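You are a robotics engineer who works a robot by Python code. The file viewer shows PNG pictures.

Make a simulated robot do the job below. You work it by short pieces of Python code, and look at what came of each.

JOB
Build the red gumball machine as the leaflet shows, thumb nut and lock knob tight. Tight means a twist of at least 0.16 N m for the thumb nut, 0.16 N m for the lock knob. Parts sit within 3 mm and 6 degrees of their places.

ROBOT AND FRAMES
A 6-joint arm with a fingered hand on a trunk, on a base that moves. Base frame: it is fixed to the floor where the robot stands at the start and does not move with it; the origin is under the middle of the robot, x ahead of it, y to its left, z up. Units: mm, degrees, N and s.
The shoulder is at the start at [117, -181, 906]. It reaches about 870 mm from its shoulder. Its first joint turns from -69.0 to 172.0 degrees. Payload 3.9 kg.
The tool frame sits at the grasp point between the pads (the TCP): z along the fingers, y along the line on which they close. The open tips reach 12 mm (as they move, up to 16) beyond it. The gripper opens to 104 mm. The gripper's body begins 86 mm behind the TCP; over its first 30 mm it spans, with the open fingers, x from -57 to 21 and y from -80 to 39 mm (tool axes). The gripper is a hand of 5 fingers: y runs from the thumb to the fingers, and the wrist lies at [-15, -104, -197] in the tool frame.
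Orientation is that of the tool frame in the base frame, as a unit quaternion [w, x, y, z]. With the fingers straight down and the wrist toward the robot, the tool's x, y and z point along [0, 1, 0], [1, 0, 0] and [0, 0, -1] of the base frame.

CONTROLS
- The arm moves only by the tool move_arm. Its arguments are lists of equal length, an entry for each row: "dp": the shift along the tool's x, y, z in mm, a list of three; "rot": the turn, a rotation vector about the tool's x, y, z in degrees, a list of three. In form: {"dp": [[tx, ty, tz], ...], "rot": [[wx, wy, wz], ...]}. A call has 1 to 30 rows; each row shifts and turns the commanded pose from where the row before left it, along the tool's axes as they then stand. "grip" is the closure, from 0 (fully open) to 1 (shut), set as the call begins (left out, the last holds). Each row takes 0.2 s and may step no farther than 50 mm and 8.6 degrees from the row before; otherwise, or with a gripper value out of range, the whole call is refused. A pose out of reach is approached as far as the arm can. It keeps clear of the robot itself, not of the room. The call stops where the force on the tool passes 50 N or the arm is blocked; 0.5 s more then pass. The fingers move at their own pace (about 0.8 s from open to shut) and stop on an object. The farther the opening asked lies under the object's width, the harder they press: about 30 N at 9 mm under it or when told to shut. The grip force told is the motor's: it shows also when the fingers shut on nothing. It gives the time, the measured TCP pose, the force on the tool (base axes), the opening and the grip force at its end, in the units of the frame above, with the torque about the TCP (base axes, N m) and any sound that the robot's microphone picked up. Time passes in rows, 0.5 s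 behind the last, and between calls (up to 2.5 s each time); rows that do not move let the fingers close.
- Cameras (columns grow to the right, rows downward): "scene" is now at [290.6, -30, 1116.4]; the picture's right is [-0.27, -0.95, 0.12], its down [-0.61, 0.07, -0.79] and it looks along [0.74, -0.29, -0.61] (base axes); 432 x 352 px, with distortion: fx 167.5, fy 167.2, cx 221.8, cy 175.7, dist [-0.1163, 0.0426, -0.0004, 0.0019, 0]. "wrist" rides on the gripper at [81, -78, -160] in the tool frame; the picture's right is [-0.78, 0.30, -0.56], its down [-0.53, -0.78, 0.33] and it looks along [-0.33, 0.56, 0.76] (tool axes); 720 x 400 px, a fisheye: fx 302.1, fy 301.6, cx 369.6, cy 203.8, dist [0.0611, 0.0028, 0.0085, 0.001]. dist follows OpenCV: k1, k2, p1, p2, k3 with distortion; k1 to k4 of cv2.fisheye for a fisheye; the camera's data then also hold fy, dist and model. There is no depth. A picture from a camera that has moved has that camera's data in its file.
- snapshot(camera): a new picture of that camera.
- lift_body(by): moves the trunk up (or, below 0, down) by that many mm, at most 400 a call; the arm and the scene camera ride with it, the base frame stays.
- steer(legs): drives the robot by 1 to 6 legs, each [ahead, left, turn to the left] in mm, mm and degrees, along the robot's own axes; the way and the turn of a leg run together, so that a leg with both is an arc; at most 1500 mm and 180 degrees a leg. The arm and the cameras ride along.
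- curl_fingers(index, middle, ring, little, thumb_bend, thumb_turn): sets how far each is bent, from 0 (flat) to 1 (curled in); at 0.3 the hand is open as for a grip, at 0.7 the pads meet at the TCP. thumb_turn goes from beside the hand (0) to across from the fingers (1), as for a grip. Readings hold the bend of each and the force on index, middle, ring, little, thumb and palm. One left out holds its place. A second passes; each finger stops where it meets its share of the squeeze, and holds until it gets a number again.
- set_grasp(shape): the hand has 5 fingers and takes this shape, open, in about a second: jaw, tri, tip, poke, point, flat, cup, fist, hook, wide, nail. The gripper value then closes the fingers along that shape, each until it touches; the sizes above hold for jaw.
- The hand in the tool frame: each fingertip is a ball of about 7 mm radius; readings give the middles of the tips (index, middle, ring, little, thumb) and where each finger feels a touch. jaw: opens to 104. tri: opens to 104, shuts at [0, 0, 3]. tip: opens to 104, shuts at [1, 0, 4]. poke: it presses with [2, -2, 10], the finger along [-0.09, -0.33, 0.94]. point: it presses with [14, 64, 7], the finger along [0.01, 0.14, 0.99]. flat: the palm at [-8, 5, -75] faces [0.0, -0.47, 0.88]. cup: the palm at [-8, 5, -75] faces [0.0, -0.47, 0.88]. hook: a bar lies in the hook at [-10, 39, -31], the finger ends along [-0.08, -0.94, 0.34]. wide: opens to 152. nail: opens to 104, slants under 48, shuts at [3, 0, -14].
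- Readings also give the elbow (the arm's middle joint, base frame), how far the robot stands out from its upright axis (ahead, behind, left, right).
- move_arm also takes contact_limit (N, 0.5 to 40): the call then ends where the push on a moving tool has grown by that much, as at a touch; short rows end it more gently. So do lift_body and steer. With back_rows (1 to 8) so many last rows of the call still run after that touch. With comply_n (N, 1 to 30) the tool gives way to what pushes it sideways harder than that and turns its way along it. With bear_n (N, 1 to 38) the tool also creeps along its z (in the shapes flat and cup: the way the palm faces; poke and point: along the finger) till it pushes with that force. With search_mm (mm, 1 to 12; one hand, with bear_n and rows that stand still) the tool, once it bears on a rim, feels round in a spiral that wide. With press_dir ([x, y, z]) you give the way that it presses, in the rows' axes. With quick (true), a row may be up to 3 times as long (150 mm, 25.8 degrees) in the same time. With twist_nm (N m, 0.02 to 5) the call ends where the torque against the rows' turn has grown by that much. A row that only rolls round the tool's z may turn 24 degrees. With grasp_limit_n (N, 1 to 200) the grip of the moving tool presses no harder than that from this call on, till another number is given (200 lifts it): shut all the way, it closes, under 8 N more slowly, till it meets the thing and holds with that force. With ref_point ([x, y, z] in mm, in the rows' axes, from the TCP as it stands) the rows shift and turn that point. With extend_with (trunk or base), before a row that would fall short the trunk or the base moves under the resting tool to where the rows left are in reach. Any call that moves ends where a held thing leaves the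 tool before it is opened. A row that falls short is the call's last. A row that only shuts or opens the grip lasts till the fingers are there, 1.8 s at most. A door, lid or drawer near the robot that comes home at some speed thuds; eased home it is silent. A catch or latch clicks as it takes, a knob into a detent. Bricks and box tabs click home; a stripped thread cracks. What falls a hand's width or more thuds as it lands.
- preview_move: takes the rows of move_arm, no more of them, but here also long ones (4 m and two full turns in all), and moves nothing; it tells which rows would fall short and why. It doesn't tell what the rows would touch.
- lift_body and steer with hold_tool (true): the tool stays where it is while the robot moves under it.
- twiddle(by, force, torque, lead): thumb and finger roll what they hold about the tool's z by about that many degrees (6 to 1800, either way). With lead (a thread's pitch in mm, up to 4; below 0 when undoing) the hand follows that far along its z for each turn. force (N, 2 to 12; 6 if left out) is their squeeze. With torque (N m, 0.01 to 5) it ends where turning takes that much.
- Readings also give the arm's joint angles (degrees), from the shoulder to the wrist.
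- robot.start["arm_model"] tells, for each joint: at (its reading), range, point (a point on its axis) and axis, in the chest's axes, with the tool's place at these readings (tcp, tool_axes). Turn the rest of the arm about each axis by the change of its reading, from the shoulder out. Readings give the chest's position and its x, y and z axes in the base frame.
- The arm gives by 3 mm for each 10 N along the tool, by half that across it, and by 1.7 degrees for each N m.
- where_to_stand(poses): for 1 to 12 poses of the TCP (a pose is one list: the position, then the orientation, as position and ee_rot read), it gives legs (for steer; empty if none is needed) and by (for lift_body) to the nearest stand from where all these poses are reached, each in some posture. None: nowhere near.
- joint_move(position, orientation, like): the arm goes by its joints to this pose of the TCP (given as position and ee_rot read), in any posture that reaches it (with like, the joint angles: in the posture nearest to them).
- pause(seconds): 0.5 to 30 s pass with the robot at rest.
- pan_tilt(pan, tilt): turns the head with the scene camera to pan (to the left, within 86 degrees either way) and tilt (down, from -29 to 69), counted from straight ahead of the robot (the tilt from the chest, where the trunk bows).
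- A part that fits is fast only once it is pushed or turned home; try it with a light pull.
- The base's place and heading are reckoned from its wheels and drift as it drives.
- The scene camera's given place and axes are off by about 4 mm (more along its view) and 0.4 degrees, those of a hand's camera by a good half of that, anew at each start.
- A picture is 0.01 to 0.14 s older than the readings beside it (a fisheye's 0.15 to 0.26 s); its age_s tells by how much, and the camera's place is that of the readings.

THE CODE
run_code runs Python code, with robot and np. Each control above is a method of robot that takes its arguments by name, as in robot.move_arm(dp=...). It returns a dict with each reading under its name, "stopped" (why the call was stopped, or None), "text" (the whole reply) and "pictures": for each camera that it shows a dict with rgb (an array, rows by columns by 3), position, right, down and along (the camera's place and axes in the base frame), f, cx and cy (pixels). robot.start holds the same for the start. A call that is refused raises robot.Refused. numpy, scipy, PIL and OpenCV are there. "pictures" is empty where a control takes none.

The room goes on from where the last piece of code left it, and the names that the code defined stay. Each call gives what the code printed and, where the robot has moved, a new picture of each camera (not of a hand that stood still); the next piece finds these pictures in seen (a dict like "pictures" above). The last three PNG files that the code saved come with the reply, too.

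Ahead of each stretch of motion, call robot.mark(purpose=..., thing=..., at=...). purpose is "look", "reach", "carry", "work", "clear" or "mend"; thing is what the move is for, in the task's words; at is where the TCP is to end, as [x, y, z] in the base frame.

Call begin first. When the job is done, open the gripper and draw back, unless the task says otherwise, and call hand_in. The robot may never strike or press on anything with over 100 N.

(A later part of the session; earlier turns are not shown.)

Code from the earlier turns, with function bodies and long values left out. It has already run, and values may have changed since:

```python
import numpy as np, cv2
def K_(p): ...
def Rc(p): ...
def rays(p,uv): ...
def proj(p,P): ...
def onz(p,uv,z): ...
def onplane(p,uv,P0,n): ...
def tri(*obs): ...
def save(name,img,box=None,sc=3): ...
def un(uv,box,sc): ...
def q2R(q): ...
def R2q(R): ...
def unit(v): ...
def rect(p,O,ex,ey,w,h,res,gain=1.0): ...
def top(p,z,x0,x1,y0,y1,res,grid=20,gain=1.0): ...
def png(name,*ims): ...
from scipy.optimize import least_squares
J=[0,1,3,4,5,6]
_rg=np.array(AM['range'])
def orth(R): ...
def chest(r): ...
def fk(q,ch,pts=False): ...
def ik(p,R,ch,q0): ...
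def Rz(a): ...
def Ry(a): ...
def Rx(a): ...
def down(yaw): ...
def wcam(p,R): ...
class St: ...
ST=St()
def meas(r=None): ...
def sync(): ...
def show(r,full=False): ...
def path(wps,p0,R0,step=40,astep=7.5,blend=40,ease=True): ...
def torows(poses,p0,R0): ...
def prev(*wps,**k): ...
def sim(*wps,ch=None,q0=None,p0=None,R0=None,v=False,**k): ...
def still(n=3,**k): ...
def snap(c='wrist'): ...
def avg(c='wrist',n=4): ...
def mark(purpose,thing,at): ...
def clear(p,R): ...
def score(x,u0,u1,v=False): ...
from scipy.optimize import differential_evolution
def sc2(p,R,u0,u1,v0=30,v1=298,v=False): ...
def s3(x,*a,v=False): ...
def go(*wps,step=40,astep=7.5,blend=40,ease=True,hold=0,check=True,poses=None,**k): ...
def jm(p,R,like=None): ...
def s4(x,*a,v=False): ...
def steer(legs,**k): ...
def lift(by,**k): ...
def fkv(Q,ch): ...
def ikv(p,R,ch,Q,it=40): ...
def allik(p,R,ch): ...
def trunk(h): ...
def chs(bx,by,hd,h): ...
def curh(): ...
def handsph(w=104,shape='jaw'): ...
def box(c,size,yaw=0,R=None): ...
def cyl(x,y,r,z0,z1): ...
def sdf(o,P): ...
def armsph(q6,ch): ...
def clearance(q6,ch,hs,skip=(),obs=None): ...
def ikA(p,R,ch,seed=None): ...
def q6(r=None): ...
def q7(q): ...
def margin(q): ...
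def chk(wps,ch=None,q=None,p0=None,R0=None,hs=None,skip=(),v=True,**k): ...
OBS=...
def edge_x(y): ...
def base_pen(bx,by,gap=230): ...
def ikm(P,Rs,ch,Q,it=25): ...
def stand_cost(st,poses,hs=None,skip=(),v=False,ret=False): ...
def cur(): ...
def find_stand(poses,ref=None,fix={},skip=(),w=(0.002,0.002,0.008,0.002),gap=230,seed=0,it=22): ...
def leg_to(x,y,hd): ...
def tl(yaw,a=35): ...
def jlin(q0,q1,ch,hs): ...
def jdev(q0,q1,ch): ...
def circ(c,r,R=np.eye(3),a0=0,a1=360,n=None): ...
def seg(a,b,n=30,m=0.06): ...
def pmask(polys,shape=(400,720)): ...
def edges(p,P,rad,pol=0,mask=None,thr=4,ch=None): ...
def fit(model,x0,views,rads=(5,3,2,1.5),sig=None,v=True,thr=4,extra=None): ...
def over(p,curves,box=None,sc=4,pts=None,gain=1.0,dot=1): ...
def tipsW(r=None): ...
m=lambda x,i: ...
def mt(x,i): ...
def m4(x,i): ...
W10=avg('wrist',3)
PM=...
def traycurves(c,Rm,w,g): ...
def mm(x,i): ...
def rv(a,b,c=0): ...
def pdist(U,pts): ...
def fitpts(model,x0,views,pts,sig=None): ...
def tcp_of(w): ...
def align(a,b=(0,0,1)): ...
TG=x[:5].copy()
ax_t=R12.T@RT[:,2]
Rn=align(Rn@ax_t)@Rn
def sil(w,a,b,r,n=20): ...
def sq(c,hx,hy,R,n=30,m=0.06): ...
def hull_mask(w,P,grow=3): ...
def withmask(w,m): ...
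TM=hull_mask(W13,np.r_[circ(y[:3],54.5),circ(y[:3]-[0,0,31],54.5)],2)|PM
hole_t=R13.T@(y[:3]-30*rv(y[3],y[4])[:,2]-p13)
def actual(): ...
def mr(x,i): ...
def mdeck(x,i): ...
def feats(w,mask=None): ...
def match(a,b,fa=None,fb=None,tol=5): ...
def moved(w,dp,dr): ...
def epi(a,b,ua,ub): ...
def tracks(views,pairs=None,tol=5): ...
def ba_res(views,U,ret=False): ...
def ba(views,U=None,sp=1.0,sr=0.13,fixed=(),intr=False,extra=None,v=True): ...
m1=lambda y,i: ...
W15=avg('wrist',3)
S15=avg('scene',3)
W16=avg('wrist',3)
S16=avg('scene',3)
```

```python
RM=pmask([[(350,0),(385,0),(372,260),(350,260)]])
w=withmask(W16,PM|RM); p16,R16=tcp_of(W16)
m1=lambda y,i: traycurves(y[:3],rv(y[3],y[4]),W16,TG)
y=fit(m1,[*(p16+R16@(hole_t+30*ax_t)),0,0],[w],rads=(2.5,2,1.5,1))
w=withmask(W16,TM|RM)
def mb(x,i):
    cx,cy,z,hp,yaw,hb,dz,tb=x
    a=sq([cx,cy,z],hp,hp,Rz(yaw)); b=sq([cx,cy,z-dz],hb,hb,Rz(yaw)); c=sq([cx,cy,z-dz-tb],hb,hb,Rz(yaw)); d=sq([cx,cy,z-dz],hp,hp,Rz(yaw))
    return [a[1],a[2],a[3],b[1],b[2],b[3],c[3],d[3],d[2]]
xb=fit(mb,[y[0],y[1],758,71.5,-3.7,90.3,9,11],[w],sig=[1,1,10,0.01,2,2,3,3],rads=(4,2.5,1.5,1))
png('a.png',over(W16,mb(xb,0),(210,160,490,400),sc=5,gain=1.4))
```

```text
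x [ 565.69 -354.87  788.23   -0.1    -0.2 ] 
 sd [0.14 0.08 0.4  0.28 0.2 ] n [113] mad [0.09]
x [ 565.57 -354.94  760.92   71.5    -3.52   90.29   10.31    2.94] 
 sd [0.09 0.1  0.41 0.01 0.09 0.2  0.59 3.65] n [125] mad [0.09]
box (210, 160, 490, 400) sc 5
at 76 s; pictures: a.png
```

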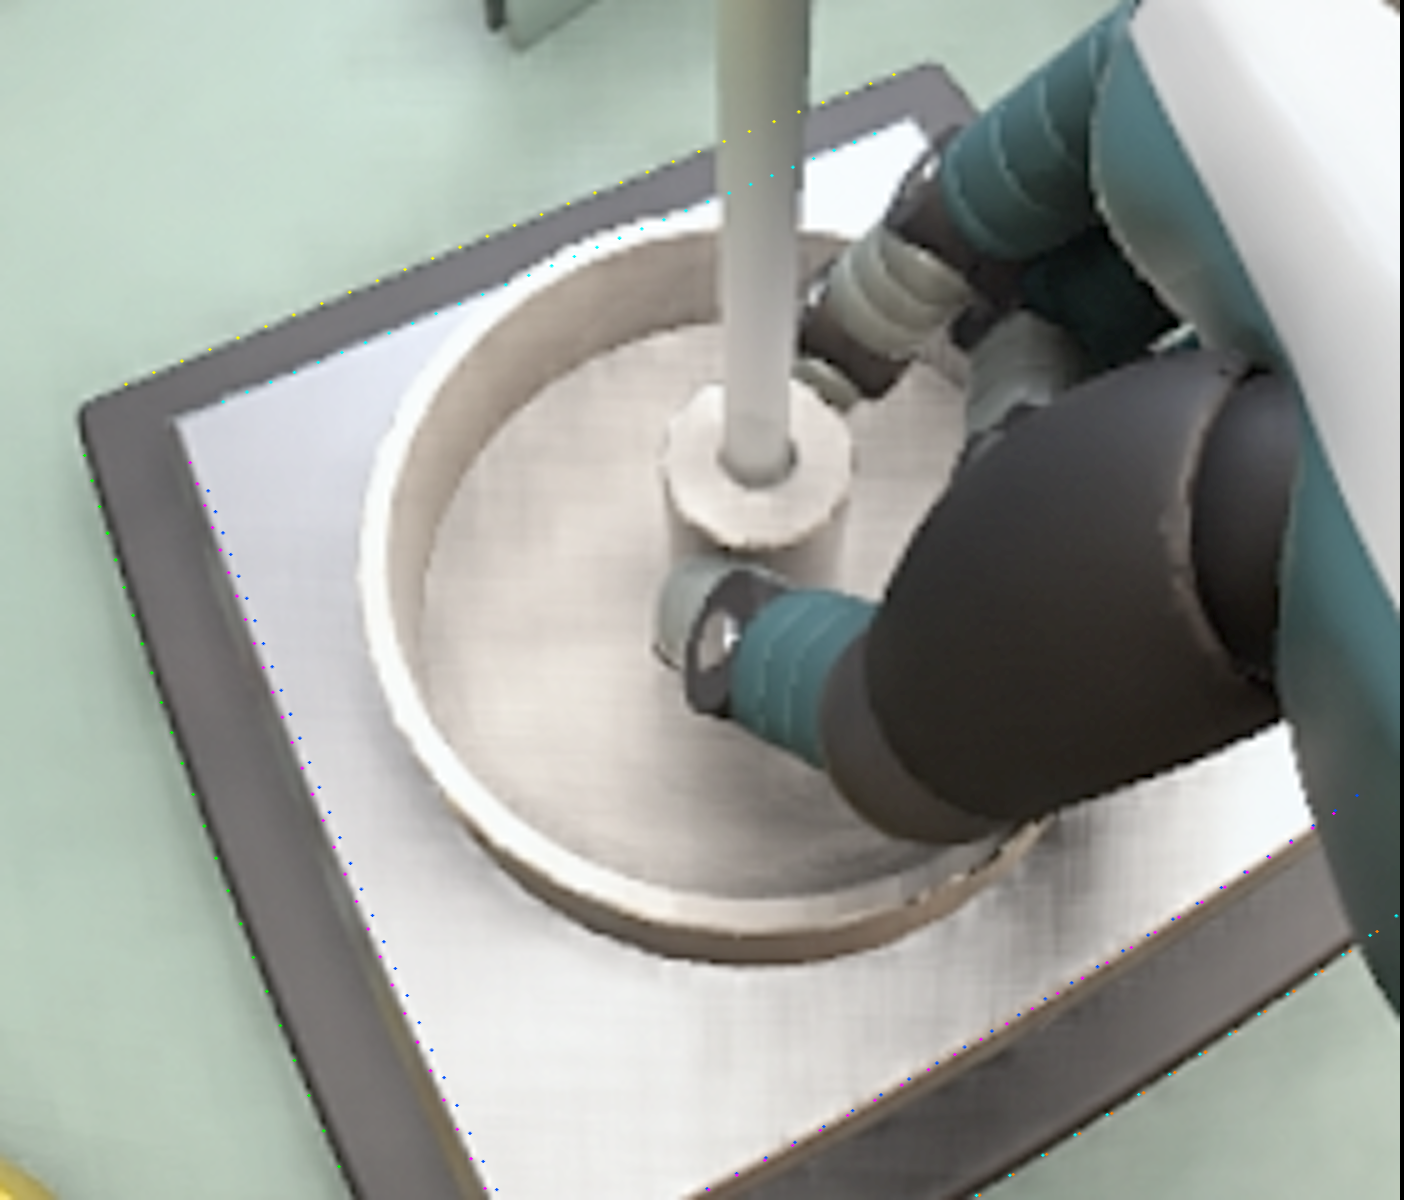

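```python
sync(); ST.R=Rn
mark('clear','tray',ST.p-110*Rn[:,2])
still(1,grip=0.5)
go((ST.p-110*Rn[:,2],Rn),step=30)
W17=avg('wrist',3)
Rt=tcp_of(W10)[1]; pt=tcp_of(W10)[0]
for nm,uv in {'DIP':(610,303),'PIP':(745,152),'thIP':(515,735)}.items():
    print(nm,Rt.T@(onplane(W10,un(uv,(270,170),6),pt+Rt@[9,0,0],Rt[:,0])-pt))
OBS['rod']=cyl(566,-355,4,740,1081); OBS['body']=box([560,116,798],[160,160,120],0)
def tb(yaw,b=14): return down(yaw)@Rx(-b)
pk=[(np.array([483,116,797.]),tb(0)),(np.array([483,116,950.]),tb(0))]
pc=np.array([566,-355,0])-77*Rz(-93.6)[:,0]
pl=[(pc+[0,0,806],tb(-93.6)),(pc+[0,0,1160],tb(-93.6))]
s1=find_stand(pk,skip=('body',),it=15); s2=find_stand(pl,ref=s1,skip=('body',),it=15)
```

```text
t 78.0 stop None | p [ 561.4 -356.9  800.3] err [-1.5 -1.5 -0.4] rerr [0.15 0.19 0.39] | F [0.1, 0.4, -0.4] M [-0.02, 0.04, 0.03] | w 52.5 gf 0.1 [0.0, 0.1, 0.1, 0.0, 0.1, 0.1] | q [33.5, 11.5, 0.0, 78.6, 25.8, -59.9, 27.9]
   > mean force: [0.73, 0.25, 0.48]
   > joints allow a turn about the tool's z of: [90.0, -70.0]
t 80.2 stop None | p [ 512.6 -394.2  891. ] err [-1.13 -1.28 -0.66] rerr [0.15 0.19 0.39] | F [0.7, 0.0, -0.2] M [0.03, 0.0, -0.01] | w 52.5 gf 0.0 [0.0, 0.0, 0.0, 0.0, 0.0, 0.0] | q [34.2, 23.0, 0.0, 91.0, 34.9, -71.8, 33.9]
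   > joints allow a turn about the tool's z of: [110.0, -80.0]
DIP [ 9.   22.76 -8.42]
PIP [  9.    35.72 -26.71]
thIP [  9.   -29.53 -20.75]
stand [-29. 212.  18. 269.] err 0.0 sv 67 margin 14 armcl 99
[[ -3.  -6. 113. -20. -59.  17.]
 [ 12.  -9. 129. -20. -89.   6.]]
stand [ 90. 293. -23. 232.] err 0.0 sv 58 margin 15 armcl 99
[[  52.   -2.   38.  -52.  -73.   82.]
 [  83.   -2.   47.  -49. -100.   52.]]
at 80 s; pictures: scene, wrist
```

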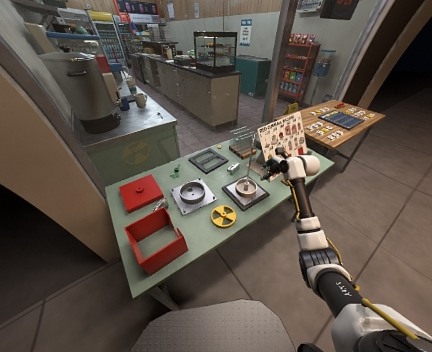

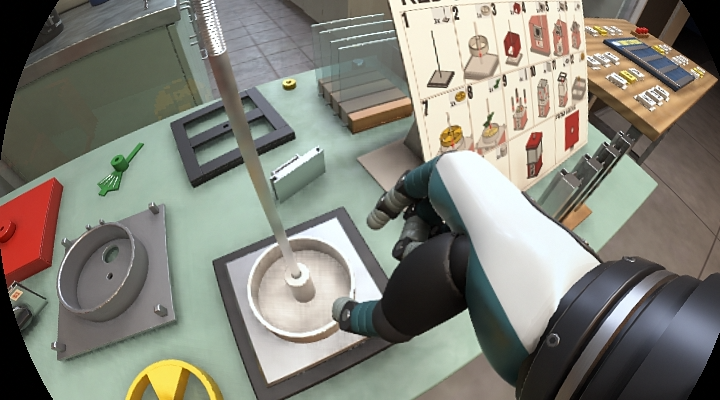

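```python
def two_stands(pk,pl,ref=None,skip=(),it=18,sameh=True):
    ref=cur() if ref is None else np.array(ref)
    def f(x): 
        a=np.array([x[0],x[1],x[2],x[4]]); b=np.array([x[0],x[1],x[3],x[4] if sameh else x[5]])
        return stand_cost(a,pk,skip=skip)+stand_cost(b,pl,skip=skip)+base_pen(x[0],x[1])/5+np.linalg.norm((a-ref)*[.002,.002,.004,.002])+0.003*abs(x[2]-x[3])+0.002*abs(a[3]-b[3])
    r=differential_evolution(f,[(-150,300),(-800,480),(-70,70),(-70,70),(-40,400)]+([] if sameh else [(-40,400)]),maxiter=it,popsize=8,seed=0,polish=False); x=r.x
    a=np.array([x[0],x[1],x[2],x[4]]); b=np.array([x[0],x[1],x[3],x[4] if sameh else x[5]])
    stand_cost(a,pk,skip=skip,v=True); stand_cost(b,pl,skip=skip,v=True); return a,b
pk=[(np.array([483,116,797.]),tb(0)),(np.array([483,116,900.]),tb(0))]
a,b=two_stands(pk,pl,skip=('body',),it=25)
```

```text
stand [-23. 293.   4. 222.] err 0.0 sv 65 margin 14 armcl 99
[[  6.  -7. 120.  -8. -69.  -0.]
 [ 18.  -9. 129. -10. -90.  -3.]]
stand [-23. 293.  12. 222.] err 0.0 sv 53 margin 14 armcl 99
[[  43.   34.   44.  -24.  -82.   87.]
 [  83.   37.   45.  -41. -101.   54.]]
at 80 s; pictures: none, as the robot has not moved
```

```python
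lib12=r'''
def relocate(p,R,sfrom,sto):
    """the pose that rides with the base from stand sfrom to stand sto"""
    M=Rz(sto[2]-sfrom[2]); return np.array([sto[0],sto[1],0])+M@(np.array(p)-[sfrom[0],sfrom[1],0]),M@R
def arc(s0,s1,n=10):
    d=Rz(-s0[2])[:2,:2]@(np.array(s1[:2])-s0[:2]); th=np.radians(s1[2]-s0[2])+1e-9
    V=lambda a:np.array([[np.sin(a),-(1-np.cos(a))],[1-np.cos(a),np.sin(a)]])/th
    v=np.linalg.solve(V(th),d)
    return [np.r_[s0[:2]+Rz(s0[2])[:2,:2]@V(th*t)@v,s0[2]+np.degrees(th*t),s0[3]] for t in np.linspace(0,1,n+1)]
def chk_drive(q,s1,hs,s0=None,skip=()):
    s0=cur() if s0 is None else np.array(s0,float); C={}; bp=0
    for s in arc(s0,np.array(s1,float),14):
        bp=max(bp,base_pen(s[0],s[1],200))
        for k,c in clearance(q,chs(*s),hs,skip).items():
            if k not in C or c[0]<C[k][0]: C[k]=c
    print('drive',{n:(round(c[0]),c[1]) for n,c in sorted(C.items(),key=lambda t:t[1][0])[:4]},'basepen',round(bp))
def shape(s):
    r=robot.set_grasp(shape=s); ST.r=r; return r
def head(pan,tilt):
    ST.r=robot.pan_tilt(pan=pan,tilt=tilt)
def heldbox(c_t,size,R_t,n=3,r=3):
    g=np.array([[a,b,c] for a in np.linspace(-.5,.5,n) for b in np.linspace(-.5,.5,n) for c in(-.5,.5)])*size
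    return np.c_[g@R_t.T+c_t,np.full(len(g),r)]
'''
open('lib12.py','w').write(lib12); exec(lib12)
sB=np.array([-12,300,7,230.]); c=chs(*sB)
for st in([-12,300,7,230.],[0,310,5,230],[10,300,5,230]):
    chk([(np.array([483,116,900]),tb(0)),(np.array([540,0,1100]),tb(-45)),(pc+[0,30,1160],tb(-93.6)),(pc+[0,0,1160],tb(-93.6)),pl[0]],chs(*st),p0=pk[0][0],R0=tb(0),hs=handsph(5),skip=('body',),blend=10)
pre=(np.array([483,116,915.]),tb(0)); p,R=relocate(*pre,sB,cur()); print(p)
o=chk([(p,R)],hs=handsph(104)); chk_drive(o['q'],sB,handsph(104))
```

```text
err 2.3 sv 47 margin 0 dq 14 q [ 49.  28.  36. -31. -77.  87.] {'rod': (41, 19), 'table': (46, 37), 'wheel': (57, 36), 'deck': (67, 35)}
err 2.2 sv 48 margin 0 dq 14 q [ 49.  27.  37. -32. -77.  86.] {'rod': (41, 19), 'table': (46, 37), 'wheel': (57, 36), 'deck': (67, 35)}
err 9.0 sv 57 margin 0 dq 13 q [ 44.  27.  45. -30. -81.  85.] {'rod': (41, 19), 'table': (46, 37), 'wheel': (57, 36), 'deck': (67, 35)}
[ 397.21 -256.68  915.  ]
err 0.0 sv 57 margin 10 dq 11 q [ 15.  -1. 134.  -6. -93.   3.] {'rod': (44, 21), 'leaflet': (87, 29), 'posts': (96, 31), 'table': (131, 29)}
drive {'body': (60, 37), 'rod': (126, 21), 'wheel': (140, 37), 'table': (155, 37)} basepen 0
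at 80 s; pictures: none, as the robot has not moved
```

```python
mark('reach','red body',pre[0])
go((np.array([430,-345,915.]),tl(-42,18)),(p,R),blend=40)
steer([leg_to(*sB[:3])])
shape('jaw'); head(-32,42)
W18=avg('wrist',3); S18=avg('scene',3)
save('a.png',S18,(150,110,330,260),7)
```

```text
t 82.1 stop None | p [ 396.8 -257.6  915.9] err [-0.41 -0.92  0.9 ] rerr [ 0.08 -0.02 -0.13] | F [0.2, -0.6, -0.6] M [0.0, -0.01, 0.0] | w 52.5 gf 0.1 [0.0, 0.0, 0.0, 0.0, 0.0, 0.0] | q [14.6, -1.4, 0.0, 133.5, -6.3, -92.4, 3.2]
   > joints allow a turn about the tool's z of: [0.0, -100.0]
t 84.2 stop None | p [482.8 108.8 916.2] err [0. 0. 0.] rerr [0. 0. 0.] | F [0.6, 0.0, 0.6] M [0.03, 0.01, 0.01] | w 52.5 gf 0.1 [0.1, 0.1, 0.0, 0.0, 0.1, 0.0] | q [14.7, -1.3, 0.0, 133.4, -6.2, -92.5, 3.3]
   base [-9.9, 300.6, 6.0] chest [-16.1, 296.9, 1179.5] out [515.0, 323.0, 284.0, 306.0]
at 90 s; pictures: scene, wrist, a.png
```

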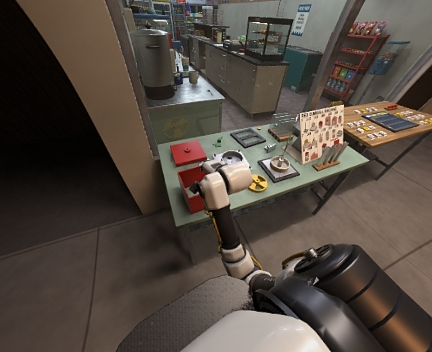

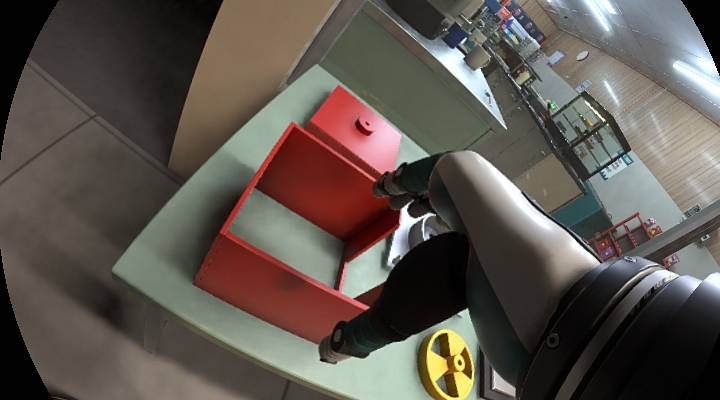

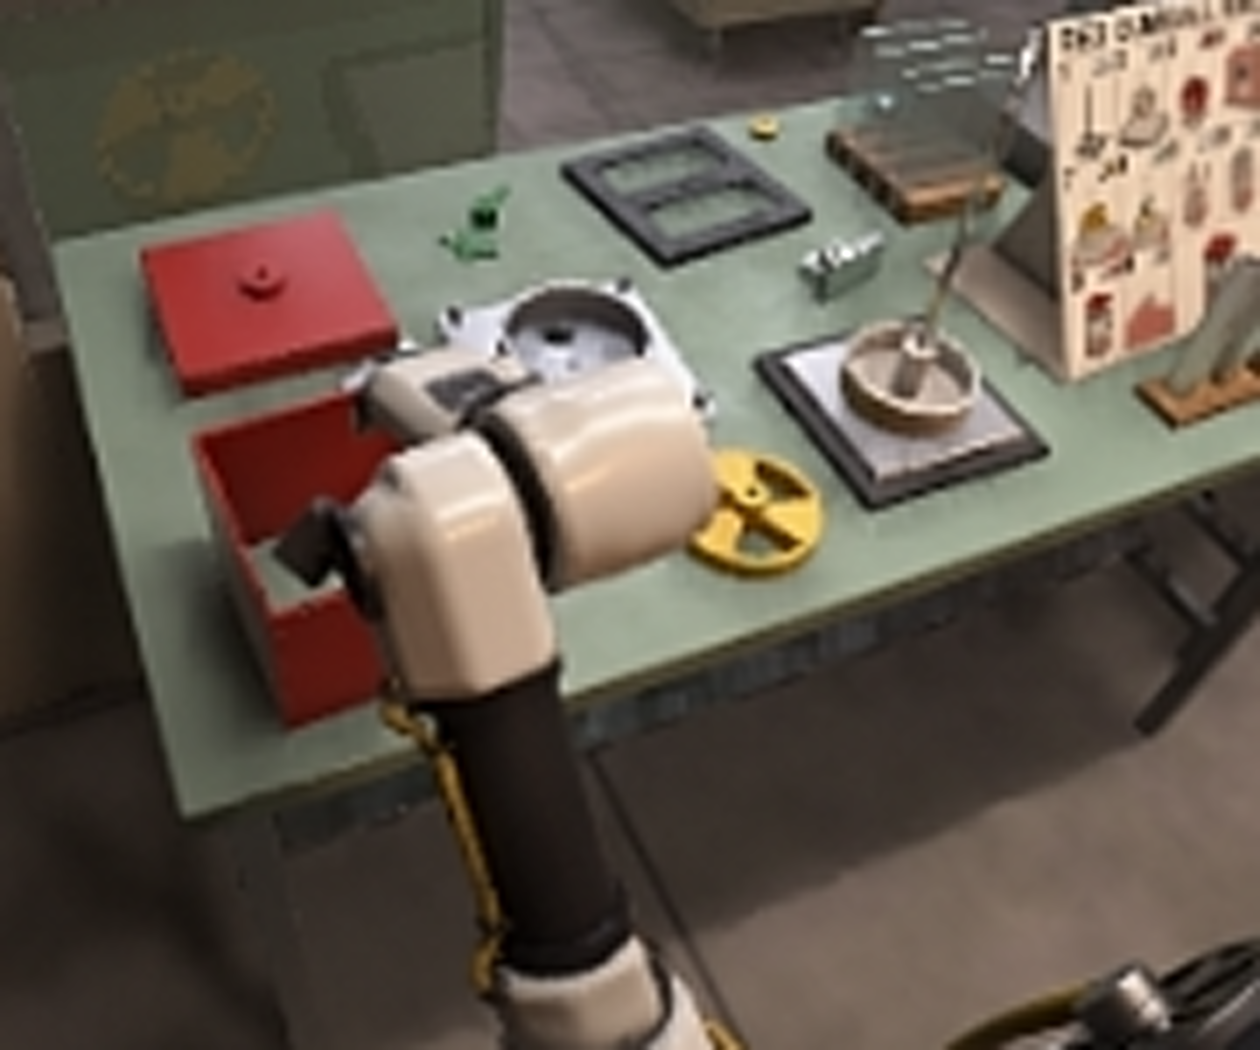

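```python
lib13=r'''
def hidden(w,P,solids,eps=0.35):
    o=w['position']; h=np.zeros(len(P),bool)
    for s in solids:
        if s[0]=='b':
            a=(o-s[1])@s[3]; d=(P-o)@s[3]; d=np.where(np.abs(d)<1e-9,1e-9,d); hs=s[2]-eps
            t1=(-hs-a)/d; t2=(hs-a)/d; lo=np.minimum(t1,t2).max(1); hi=np.maximum(t1,t2).min(1)
            h|=(lo<hi)&(lo<1)&(hi>0)
        else:  # ('t',c,R,rin,rout,z0,z1) tube
            L=np.linalg.norm(P-o,axis=1)[:,None]; t=1-np.arange(0.7,200,0.7)[None]/L
            Q=(o+t[...,None]*(P-o)[:,None]-s[1])@s[2]; r=np.hypot(Q[...,0],Q[...,1])
            h|=((r>s[3]+eps)&(r<s[4]-eps)&(Q[...,2]>s[5]+eps)&(Q[...,2]<s[6]-eps)).any(1)
    return h
def fit2(model,x0,views,rads=(5,3,2,1.5,1),sig=None,v=True,thr=3,extra=None,ch=None):
    """model(x,i)->(curves,solids); hidden parts are left out"""
    x=np.array(x0,float); x0=x.copy(); sig=np.full(len(x),1e3) if sig is None else np.array(sig,float)
    for rad in rads:
        D=[]
        for i,p in enumerate(views):
            C,S=model(x,i); d=[]
            for c in C:
                P,pol=c if isinstance(c,tuple) else (c,0)
                E,n,g=edges(p,P,rad,pol,thr=thr,ch=ch); d.append((E,n,g&~hidden(p,P,S)))
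            D.append([np.concatenate([a[k] for a in d]) for k in range(3)])
        def f(x,split=False):
            r=[]
            for i,p in enumerate(views):
                E,n,g=D[i]; P=np.concatenate([c[0] if isinstance(c,tuple) else c for c in model(x,i)[0]])
                r.append(((proj(p,P[g])-E[g])*n[g]).sum(1))
            if split: return r
            return np.concatenate(r+[(x-x0)/sig*0.5]+([extra(x)] if extra else []))
        s=least_squares(f,x,loss='cauchy',f_scale=max(0.35,rad/5),x_scale='jac',max_nfev=25); x=s.x
    if v:
        r=f(x,True); cov=np.linalg.pinv(s.jac.T@s.jac)
        print('x',x,'\n sd',np.sqrt(np.diag(cov))*0.6,'n',[len(a) for a in r],'mad',[round(float(np.median(np.abs(a))),2) if len(a) else None for a in r])
    return x
def over2(w,CS,box=None,sc=4,**k):
    C,S=CS; C=[c[0] if isinstance(c,tuple) else c for c in C]; C=[c[~hidden(w,c,S)] for c in C]
    if w.get('mask') is not None:
        H,W=w['mask'].shape
        def keep(c):
            u=np.clip(proj(w,c),0,[W-1,H-1]).astype(int); return c[w['mask'][u[:,1],u[:,0]]==0]
        C=[keep(c) if len(c) else c for c in C]
    return over(w,[c for c in C if len(c)],box,sc,**k)
def place(CS,o,R):
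    C,S=CS; o=np.asarray(o,float)
    C2=[(c[0]@R.T+o,c[1]) if isinstance(c,tuple) else c@R.T+o for c in C]
    return C2,[('b',R@s[1]+o,s[2],R@s[3]) if s[0]=='b' else ('t',R@s[1]+o,R@s[2])+s[3:] for s in S]
def join(*CS): return sum([list(c[0]) for c in CS],[]),sum([list(c[1]) for c in CS],[])
def bx6(x0,x1,y0,y1,z0,z1): return box([(x0+x1)/2,(y0+y1)/2,(z0+z1)/2],[abs(x1-x0),abs(y1-y0),abs(z1-z0)])
def poly(pts,n=16,close=False,m=0.08):
    pts=list(pts)+([pts[0]] if close else []); return [seg(pts[k],pts[k+1],n,m) for k in range(len(pts)-1)]
def body_m(a,H,t,s,hs):
    """origin: middle of the bottom; slot toward -x"""
    b=a-t; C=[]
    for h in(a,b):
        C+=poly([(-h,s,H),(-h,h,H),(h,h,H),(h,-h,H),(-h,-h,H),(-h,-s,H)],20)+poly([(-h,-s,H),(-h,-s,hs),(-h,s,hs),(-h,s,H)])
        C+=poly([(-h,h,0),(h,h,0),(h,-h,0),(-h,-h,0)],20,True)+[seg((i*h,j*h,0),(i*h,j*h,H),16) for i in(-1,1) for j in(-1,1)]
    S=[bx6(b,a,-a,a,0,H),bx6(-a,a,b,a,0,H),bx6(-a,a,-a,-b,0,H),bx6(-a,-b,s,a,0,H),bx6(-a,-b,-a,-s,0,H),bx6(-a,-b,-a,a,0,hs)]
    return C,S
'''
open('lib13.py','w').write(lib13); exec(lib13)
JAWM=pmask([poly_.tolist() for poly_ in [np.array([(370,180),(400,160),(445,148),(482,148),(540,200),(600,254),(640,250),(720,285),(720,400),(505,400),(470,310),(412,337),(370,358),(340,366),(316,364),(316,338),(340,317),(372,300),(390,262),(425,238),(382,208)])]])
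W18['mask']=JAWM
mB=lambda x,i: place(body_m(*x[4:9]),x[:3],Rz(x[3]))
print(onz(W18,[(221,233),(292,123)],858),onz(W18,(195,281),738))
x0=[560,116,738,90,80,120,5,35,14]
png('a.png',over2(W18,mB(x0,0),(180,110,430,370),4,gain=1.4))
```

```text
[[483.65 193.84 858.  ]
 [641.04 194.63 858.  ]] [487.91 194.45 738.  ]
box (180, 110, 430, 370) sc 4
at 90 s; pictures: a.png
```

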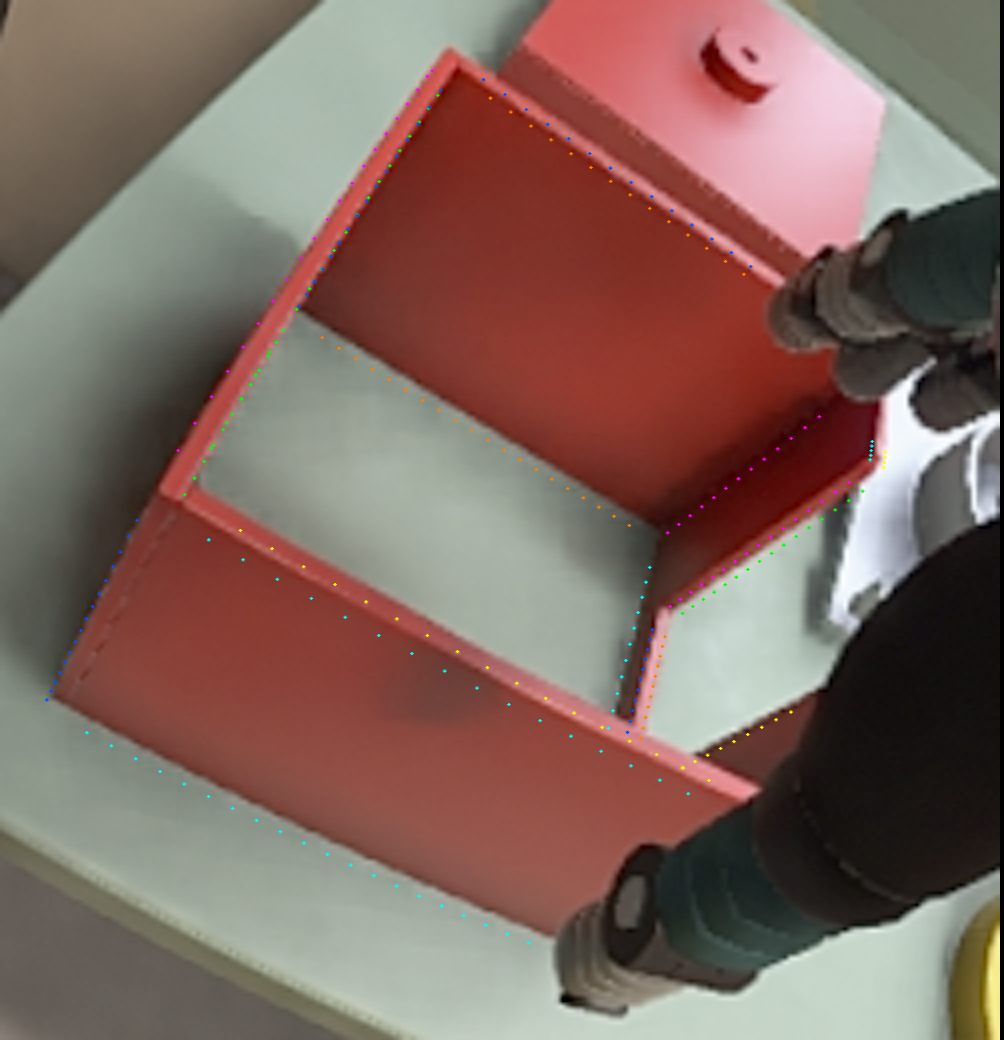

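```python
lib14=r'''
def fitc(fn,x0,obs,sig=None):
    """fn(x)->dict name:3D point; obs: list of (view,{name:pixel})"""
    x0=np.array(x0,float); sig=np.full(len(x0),1e3) if sig is None else np.array(sig,float)
    def f(x):
        P=fn(x); return np.concatenate([(x-x0)/sig*0.5]+[proj(w,P[k])[0]-u for w,d in obs for k,u in d.items()])
    s=least_squares(f,x0,loss='soft_l1',x_scale='jac'); print('corners x',s.x,'res',np.abs(s.fun[len(x0):]).max().round(1)); return s.x
def unb(d,box,sc): return {k:un(v,box,sc) for k,v in d.items()}
'''
open('lib14.py','w').write(lib14); exec(lib14)
def bc(x):
    a,H,t,s,hs=x[4:9]; b=a-t; L={'A':(a,a,H),'B':(a,-a,H),'C':(a,a,0),'D':(-b,-b,0),'E':(-b,-s,hs),'F':(b,-b,H)}
    return {k:x[:3]+Rz(x[3])@np.array(v) for k,v in L.items()}
xc=fitc(bc,x0,[(W18,unb({'A':(160,491),'B':(450,47),'C':(52,694),'D':(657,526),'E':(661,608),'F':(459,67)},(180,110),4))],sig=[9,9,.5,3,3,5,1,4,4])
xB=fit2(mB,xc,[W18],rads=(2.5,1.5,1),sig=[9,9,.2,3,3,5,1,4,4],thr=2)
png('a.png',over2(W18,mB(xB,0),(180,110,430,370),4,gain=1.4))
```

```text
corners x [565.45 115.25 738.01  90.39  80.36 118.71   5.53  31.93  15.47] res 0.7
x [564.16 115.65 738.01  90.22  80.43 119.81   4.97  35.48  14.62] 
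 sd [0.23 0.13 0.24 0.08 0.15 0.25 0.14 0.26 0.67] n [190] mad [0.07]
box (180, 110, 430, 370) sc 4
at 90 s; pictures: a.png
```

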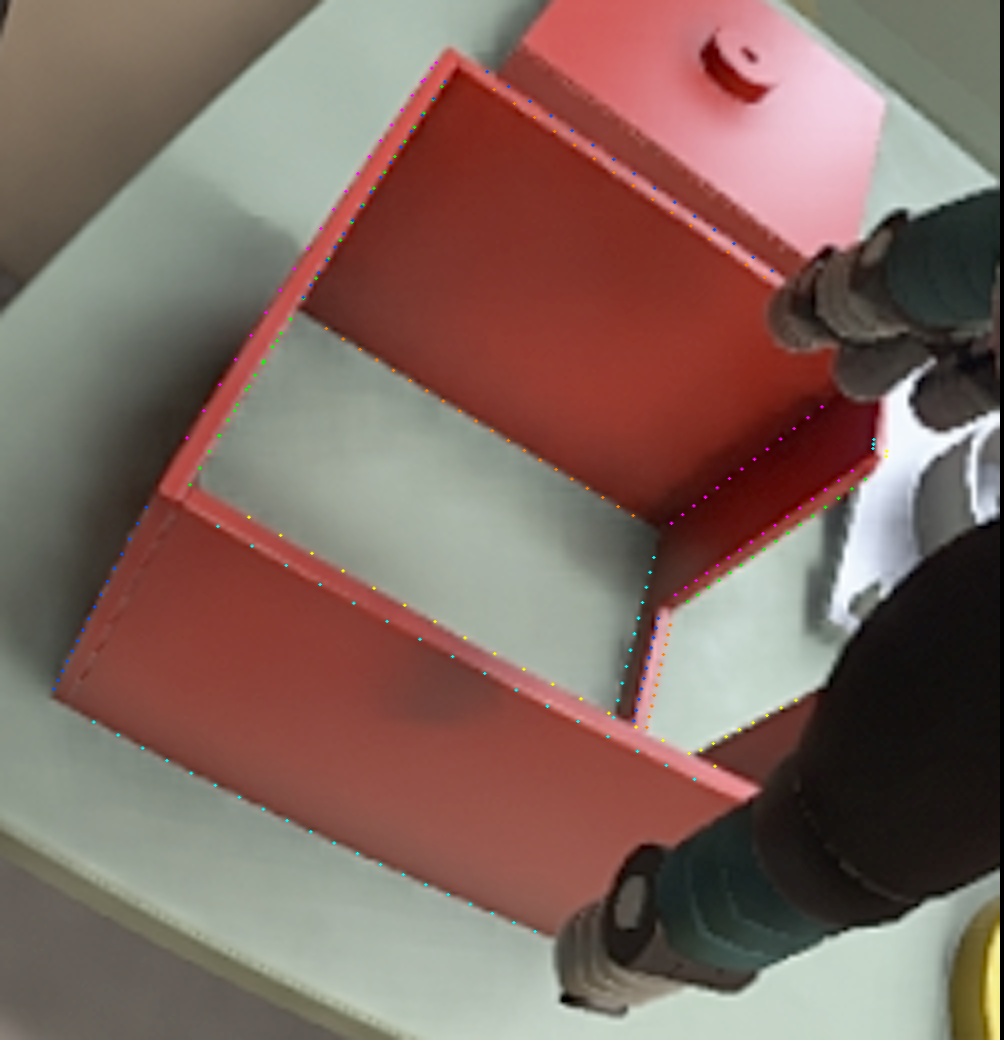

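```python
BG=np.array([80.2,119.8,5,35.3,14.8])
R=tb(0.2,14); pg=np.array([486.3,125,796.])-R@np.array([0,-1,3.5]); print(pg)
mark('reach','red body',pg)
go((pg+[0,0,75],R),(pg+[0,0,22],R),step=22,blend=15,grip=0.6)
go((pg,R),step=3,ease=False,contact_limit=3)
print(ST.r['fingertips'])
W19=avg('wrist',3); save('a.png',W19,(150,80,520,400),3)
```

```text
[486.42 125.   799.64]
Traceback (most recent call last):
  File "code56", line 4, in <module>
    go((pg+[0,0,75],R),(pg+[0,0,22],R),step=22,blend=15,grip=0.6)
    ~~^^^^^^^^^^^^^^^^^^^^^^^^^^^^^^^^^^^^^^^^^^^^^^^^^^^^^^^^^^^
RuntimeError: would fall short: row 3, 4, 5 (row 3: the arm would meet the robot's body; short by 20.0 mm and 0.0 degrees; the last pose is in reach with the trunk moved by -150.0 mm; with extend_with the robot looks for a place from which the rows are in reach)
fingertips at the last pose, as now bent (base frame): [[543.0, 131.0, 833.0], [544.0, 114.0, 832.0], [544.0, 97.0, 836.0], [534.0, 83.0, 852.0], [429.0, 124.0, 805.0]]
at 91 s; pictures: scene, wrist
```

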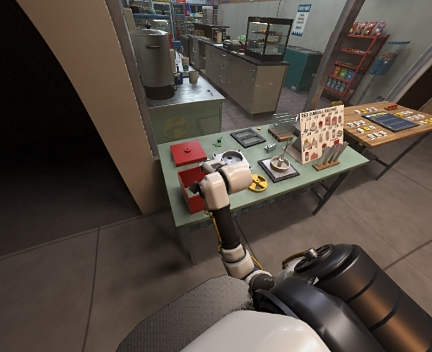

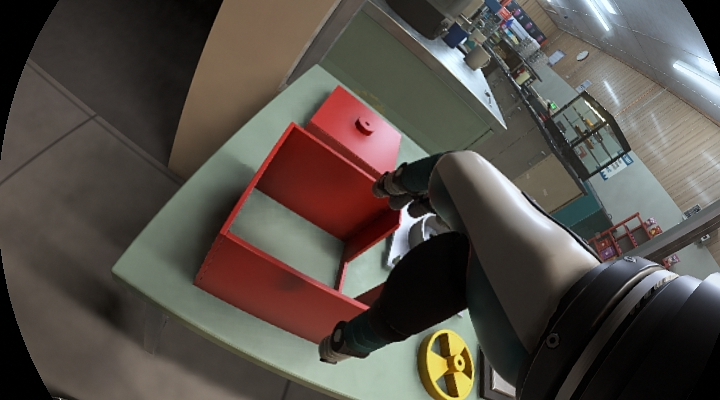

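```python
ch=chest(ST.r); qn=q6(); res=[]
def probe(qt):
    T=np.linspace(0,1,13)[1:,None]; P,Rs,_,_=fkv(qn+(qt-qn)*T,ch); P=P+(ST.p-fkv(qn,ch)[0][0])
    dp,rot=torows(list(zip(P,Rs)),ST.p,ST.R); t=robot.preview_move(dp=dp,rot=rot)['text']
    return t
import re
for q1 in(-15,0,10,20,30,45,60):
    row=''
    for q2 in(10,5,0,-4,-8,-12,-16,-20):
        t=probe(np.array([q1,q2,110,0,-75,0.])); row+=' ok' if 'would fall short' not in t else (' BB' if "robot's body" in t else ' ??')
    print(q1,row)
```

```text
-15  ok ok BB BB BB BB BB BB
0  ok ok ok BB BB BB BB BB
10  ok ok ok ok BB BB BB BB
20  ok ok ok ok ok BB BB BB
30  ok ok ok ok ok ok BB BB
45  ok ok ok ok ok ok ok BB
60  ok ok ok ok ok ok ok ok
at 112 s; pictures: scene, wrist
```

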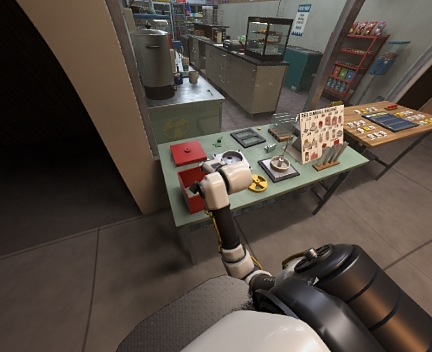

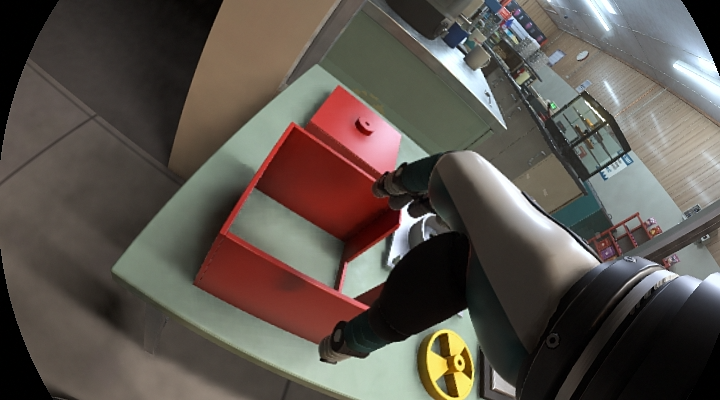

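```python
lib15=r'''
def margins(Q):
    Q=np.atleast_2d(Q); return np.minimum(np.minimum(Q-_rg[J,0],_rg[J,1]-Q).min(1),1.8*(Q[:,1]+1+0.33*Q[:,0]))
def margin(q): return float(margins(q)[0])
'''
open('lib15.py','w').write(lib15); exec(lib15)
src=open('lib6.py').read().replace("m=np.minimum(Q-_rg[J,0],_rg[J,1]-Q).min(1); cl=99","m=margins(Q); cl=99"); open('lib6.py','w').write(src); exec(src)
for st in([-10,335,6,230.],[-10,300,13,230],[5,330,7,230],[-10,315,10,230]):
    print(st); chk([(pg+[0,0,100],R)],chs(*st),p0=pg,R0=R,hs=handsph(5),skip=('body',))
    chk([pl[0]],chs(*st),p0=pl[1][0],R0=pl[1][1],hs=handsph(5),skip=('body',))
```

```text
[-10, 335, 6, 230.0]
err 0.0 sv 56 margin 11 dq 7 q [ 11.   7. 133.   1. -88.   9.] {'table': (48, 37), 'deck': (178, 31), 'coin': (190, 27), 'wheel': (193, 33)}
err 0.0 sv 26 margin 20 dq 8 q [ 56.  29.  22. -35. -68.  89.] {'rod': (41, 19), 'table': (55, 37), 'wheel': (57, 36), 'deck': (67, 35)}
[-10, 300, 13, 230]
err 0.0 sv 50 margin 7 dq 7 q [  7.  10. 137.  -3. -89.  16.] {'table': (48, 37), 'deck': (178, 31), 'coin': (190, 27), 'wheel': (193, 33)}
err 0.0 sv 55 margin 11 dq 8 q [ 39.  36.  46. -22. -82.  88.] {'rod': (41, 19), 'table': (55, 37), 'wheel': (57, 36), 'deck': (67, 35)}
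[5, 330, 7, 230]
err 0.0 sv 51 margin 8 dq 7 q [  8.   8. 136.   0. -89.  10.] {'table': (48, 37), 'deck': (178, 31), 'coin': (190, 27), 'wheel': (193, 33)}
err 0.0 sv 47 margin 16 dq 7 q [ 47.  31.  37. -28. -76.  86.] {'rod': (41, 19), 'table': (55, 37), 'wheel': (57, 36), 'deck': (67, 35)}
[-10, 315, 10, 230]
err 0.0 sv 52 margin 9 dq 7 q [  9.   9. 135.  -1. -89.  13.] {'table': (48, 37), 'deck': (178, 31), 'coin': (190, 27), 'wheel': (193, 33)}
err 0.0 sv 47 margin 15 dq 7 q [ 45.  33.  38. -27. -77.  87.] {'rod': (41, 19), 'table': (55, 37), 'wheel': (57, 36), 'deck': (67, 35)}
at 112 s; pictures: none, as the robot has not moved
```

```python
mark('reach','red body',pg)
steer([leg_to(-10,315,10)],hold_tool=True)
go((pg+[0,0,72],R),step=22,grip=0.6)
W19=avg('wrist',3)
W19['mask']=pmask([[(358,215),(400,160),(445,148),(482,148),(540,200),(600,254),(640,250),(720,285),(720,400),(505,400),(470,310),(412,342),(345,335),(328,310),(338,285),(382,285),(385,245),(362,240)]])
mB=lambda x,i: place(body_m(*BG),x[:3],rv(x[4],x[5])@Rz(x[3]))
xB2=fit2(mB,[564.2,115.6,738.6,90.2,0,0],[W19],rads=(5,3,1.5,1),sig=[9,9,9,3,.1,.1],thr=2)
png('a.png',over2(W19,mB(xB2,0),(160,90,460,380),3,gain=1.4)); print(tcp_of(W19)[0]-ST.p)
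```

```text
t 113.9 stop None | p [480.5 106.3 916.9] err [0. 0. 0.] rerr [0. 0. 0.] | F [0.2, -0.7, -0.1] M [-0.06, 0.01, -0.02] | w 96.2 gf 0.2 [0.0, 0.1, 0.1, 0.0, 0.0, 0.0] | q [8.4, 15.7, 0.0, 137.1, 2.5, -90.9, 18.6]
   base [-12.5, 315.1, 10.4] chest [-18.6, 311.3, 1179.2] out [517.0, 325.0, 284.0, 352.0]
t 116.1 stop None | p [488.  126.  870.6] err [ 1.58  1.   -1.04] rerr [-0.11 -0.06  0.03] | F [0.2, 0.2, 0.8] M [0.02, 0.01, 0.0] | w 41.2 gf 0.1 [0.0, 0.0, 0.0, 0.0, 0.0, 0.0] | q [5.4, 6.6, 0.0, 131.4, -3.7, -82.0, 11.7]
   > joints allow a turn about the tool's z of: [10.0, -110.0]
x [563.27 115.18 738.11  90.22   0.04  -0.11] 
 sd [0.22 0.12 0.24 0.07 0.07 0.08] n [134] mad [0.09]
box (160, 90, 460, 380) sc 3
[ 2.57  0.84 -1.41]
at 116 s; pictures: scene, wrist, a.png
```

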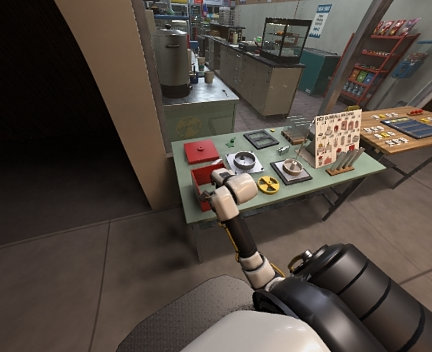

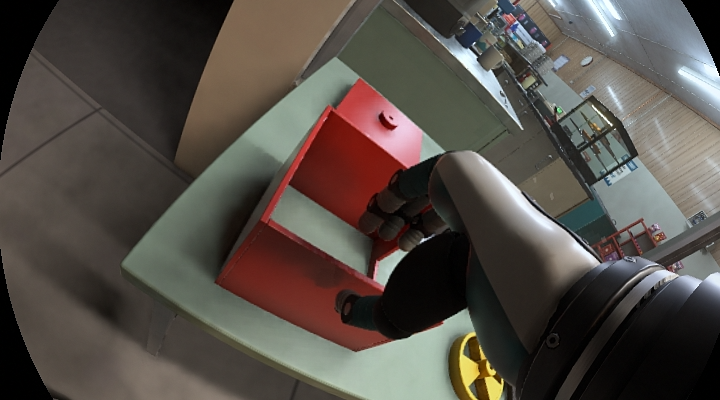

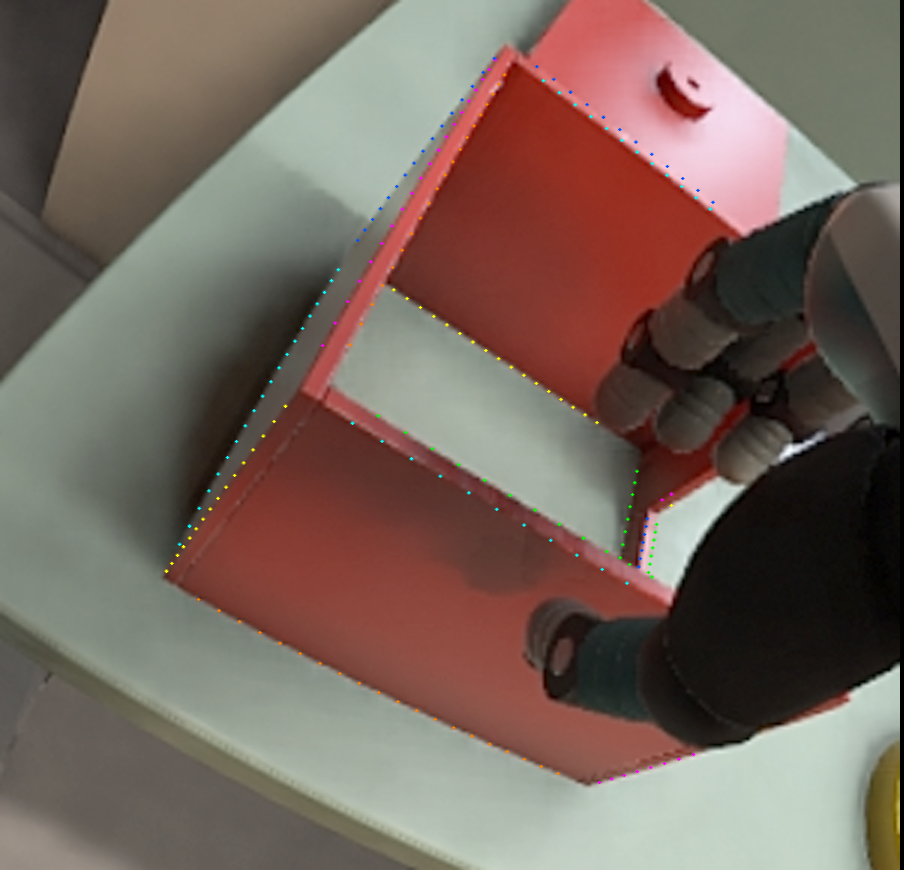

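```python
pg2=pg+[-3.2,-1,0.5]
mark('reach','red body',pg2)
go((pg2+[0,0,20],R),step=18)
r=go((pg2,R),step=3,ease=False,contact_limit=3)
r=still(1,grip=1.0,grasp_limit_n=200); print(r['fingertips'],r['bend'])
W20=avg('wrist',3); save('a.png',W20,(130,40,520,400),3)
```

```text
t 117.4 stop None | p [485.  124.2 817.5] err [ 1.78  0.2  -2.64] rerr [-0.11 -0.06  0.03] | F [-0.7, 0.0, 0.7] M [0.01, 0.02, -0.02] | w 42.4 gf 0.1 [0.0, 0.1, 0.0, 0.1, 0.0, 0.0] | q [-0.5, 6.0, 0.0, 126.2, -4.8, -70.9, 12.7]
   > joints allow a turn about the tool's z of: [10.0, -120.0]
t 119.3 stop None | p [483.9 123.6 799.1] err [ 0.68 -0.4  -1.04] rerr [-0.11 -0.06  0.03] | F [0.4, 0.5, 0.1] M [0.01, 0.01, -0.01] | w 42.4 gf 0.1 [0.0, 0.0, 0.1, 0.1, 0.0, 0.0] | q [-2.2, 5.7, 0.0, 123.8, -5.3, -66.9, 13.0]
   > joints allow a turn about the tool's z of: [10.0, -120.0]
t 122.2 stop None | p [485.6 124.9 798.4] err [ 2.38  0.9  -1.74] rerr [-0.32  0.27  0.41] | F [-0.9, 2.0, -1.1] M [-0.09, 0.18, 0.19] | w 0.0 gf 30.1 [15.5, 8.2, 3.5, 2.5, 30.9, 0.1] | q [-1.8, 5.9, 0.0, 123.6, -4.8, -67.3, 12.6]
   > mean force: [0.18, 0.2, 0.04]
   > touch: [[5.9, 1.6, 2.9], [-12.3, 1.2, 3.0], [-25.9, 1.8, -1.0], [-49.2, 16.2, -58.6], [0.3, -3.8, 4.1]]
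   > joints allow a turn about the tool's z of: [10.0, -120.0]
[[5.4, 6.3, 4.7], [-12.7, 5.6, 3.9], [-27.6, 6.9, 0.0], [-43.2, 10.2, -12.3], [0.0, -7.8, 2.8]] [0.7, 0.7, 0.7, 0.7, 0.7, 1.0]
at 122 s; pictures: scene, wrist, a.png
```

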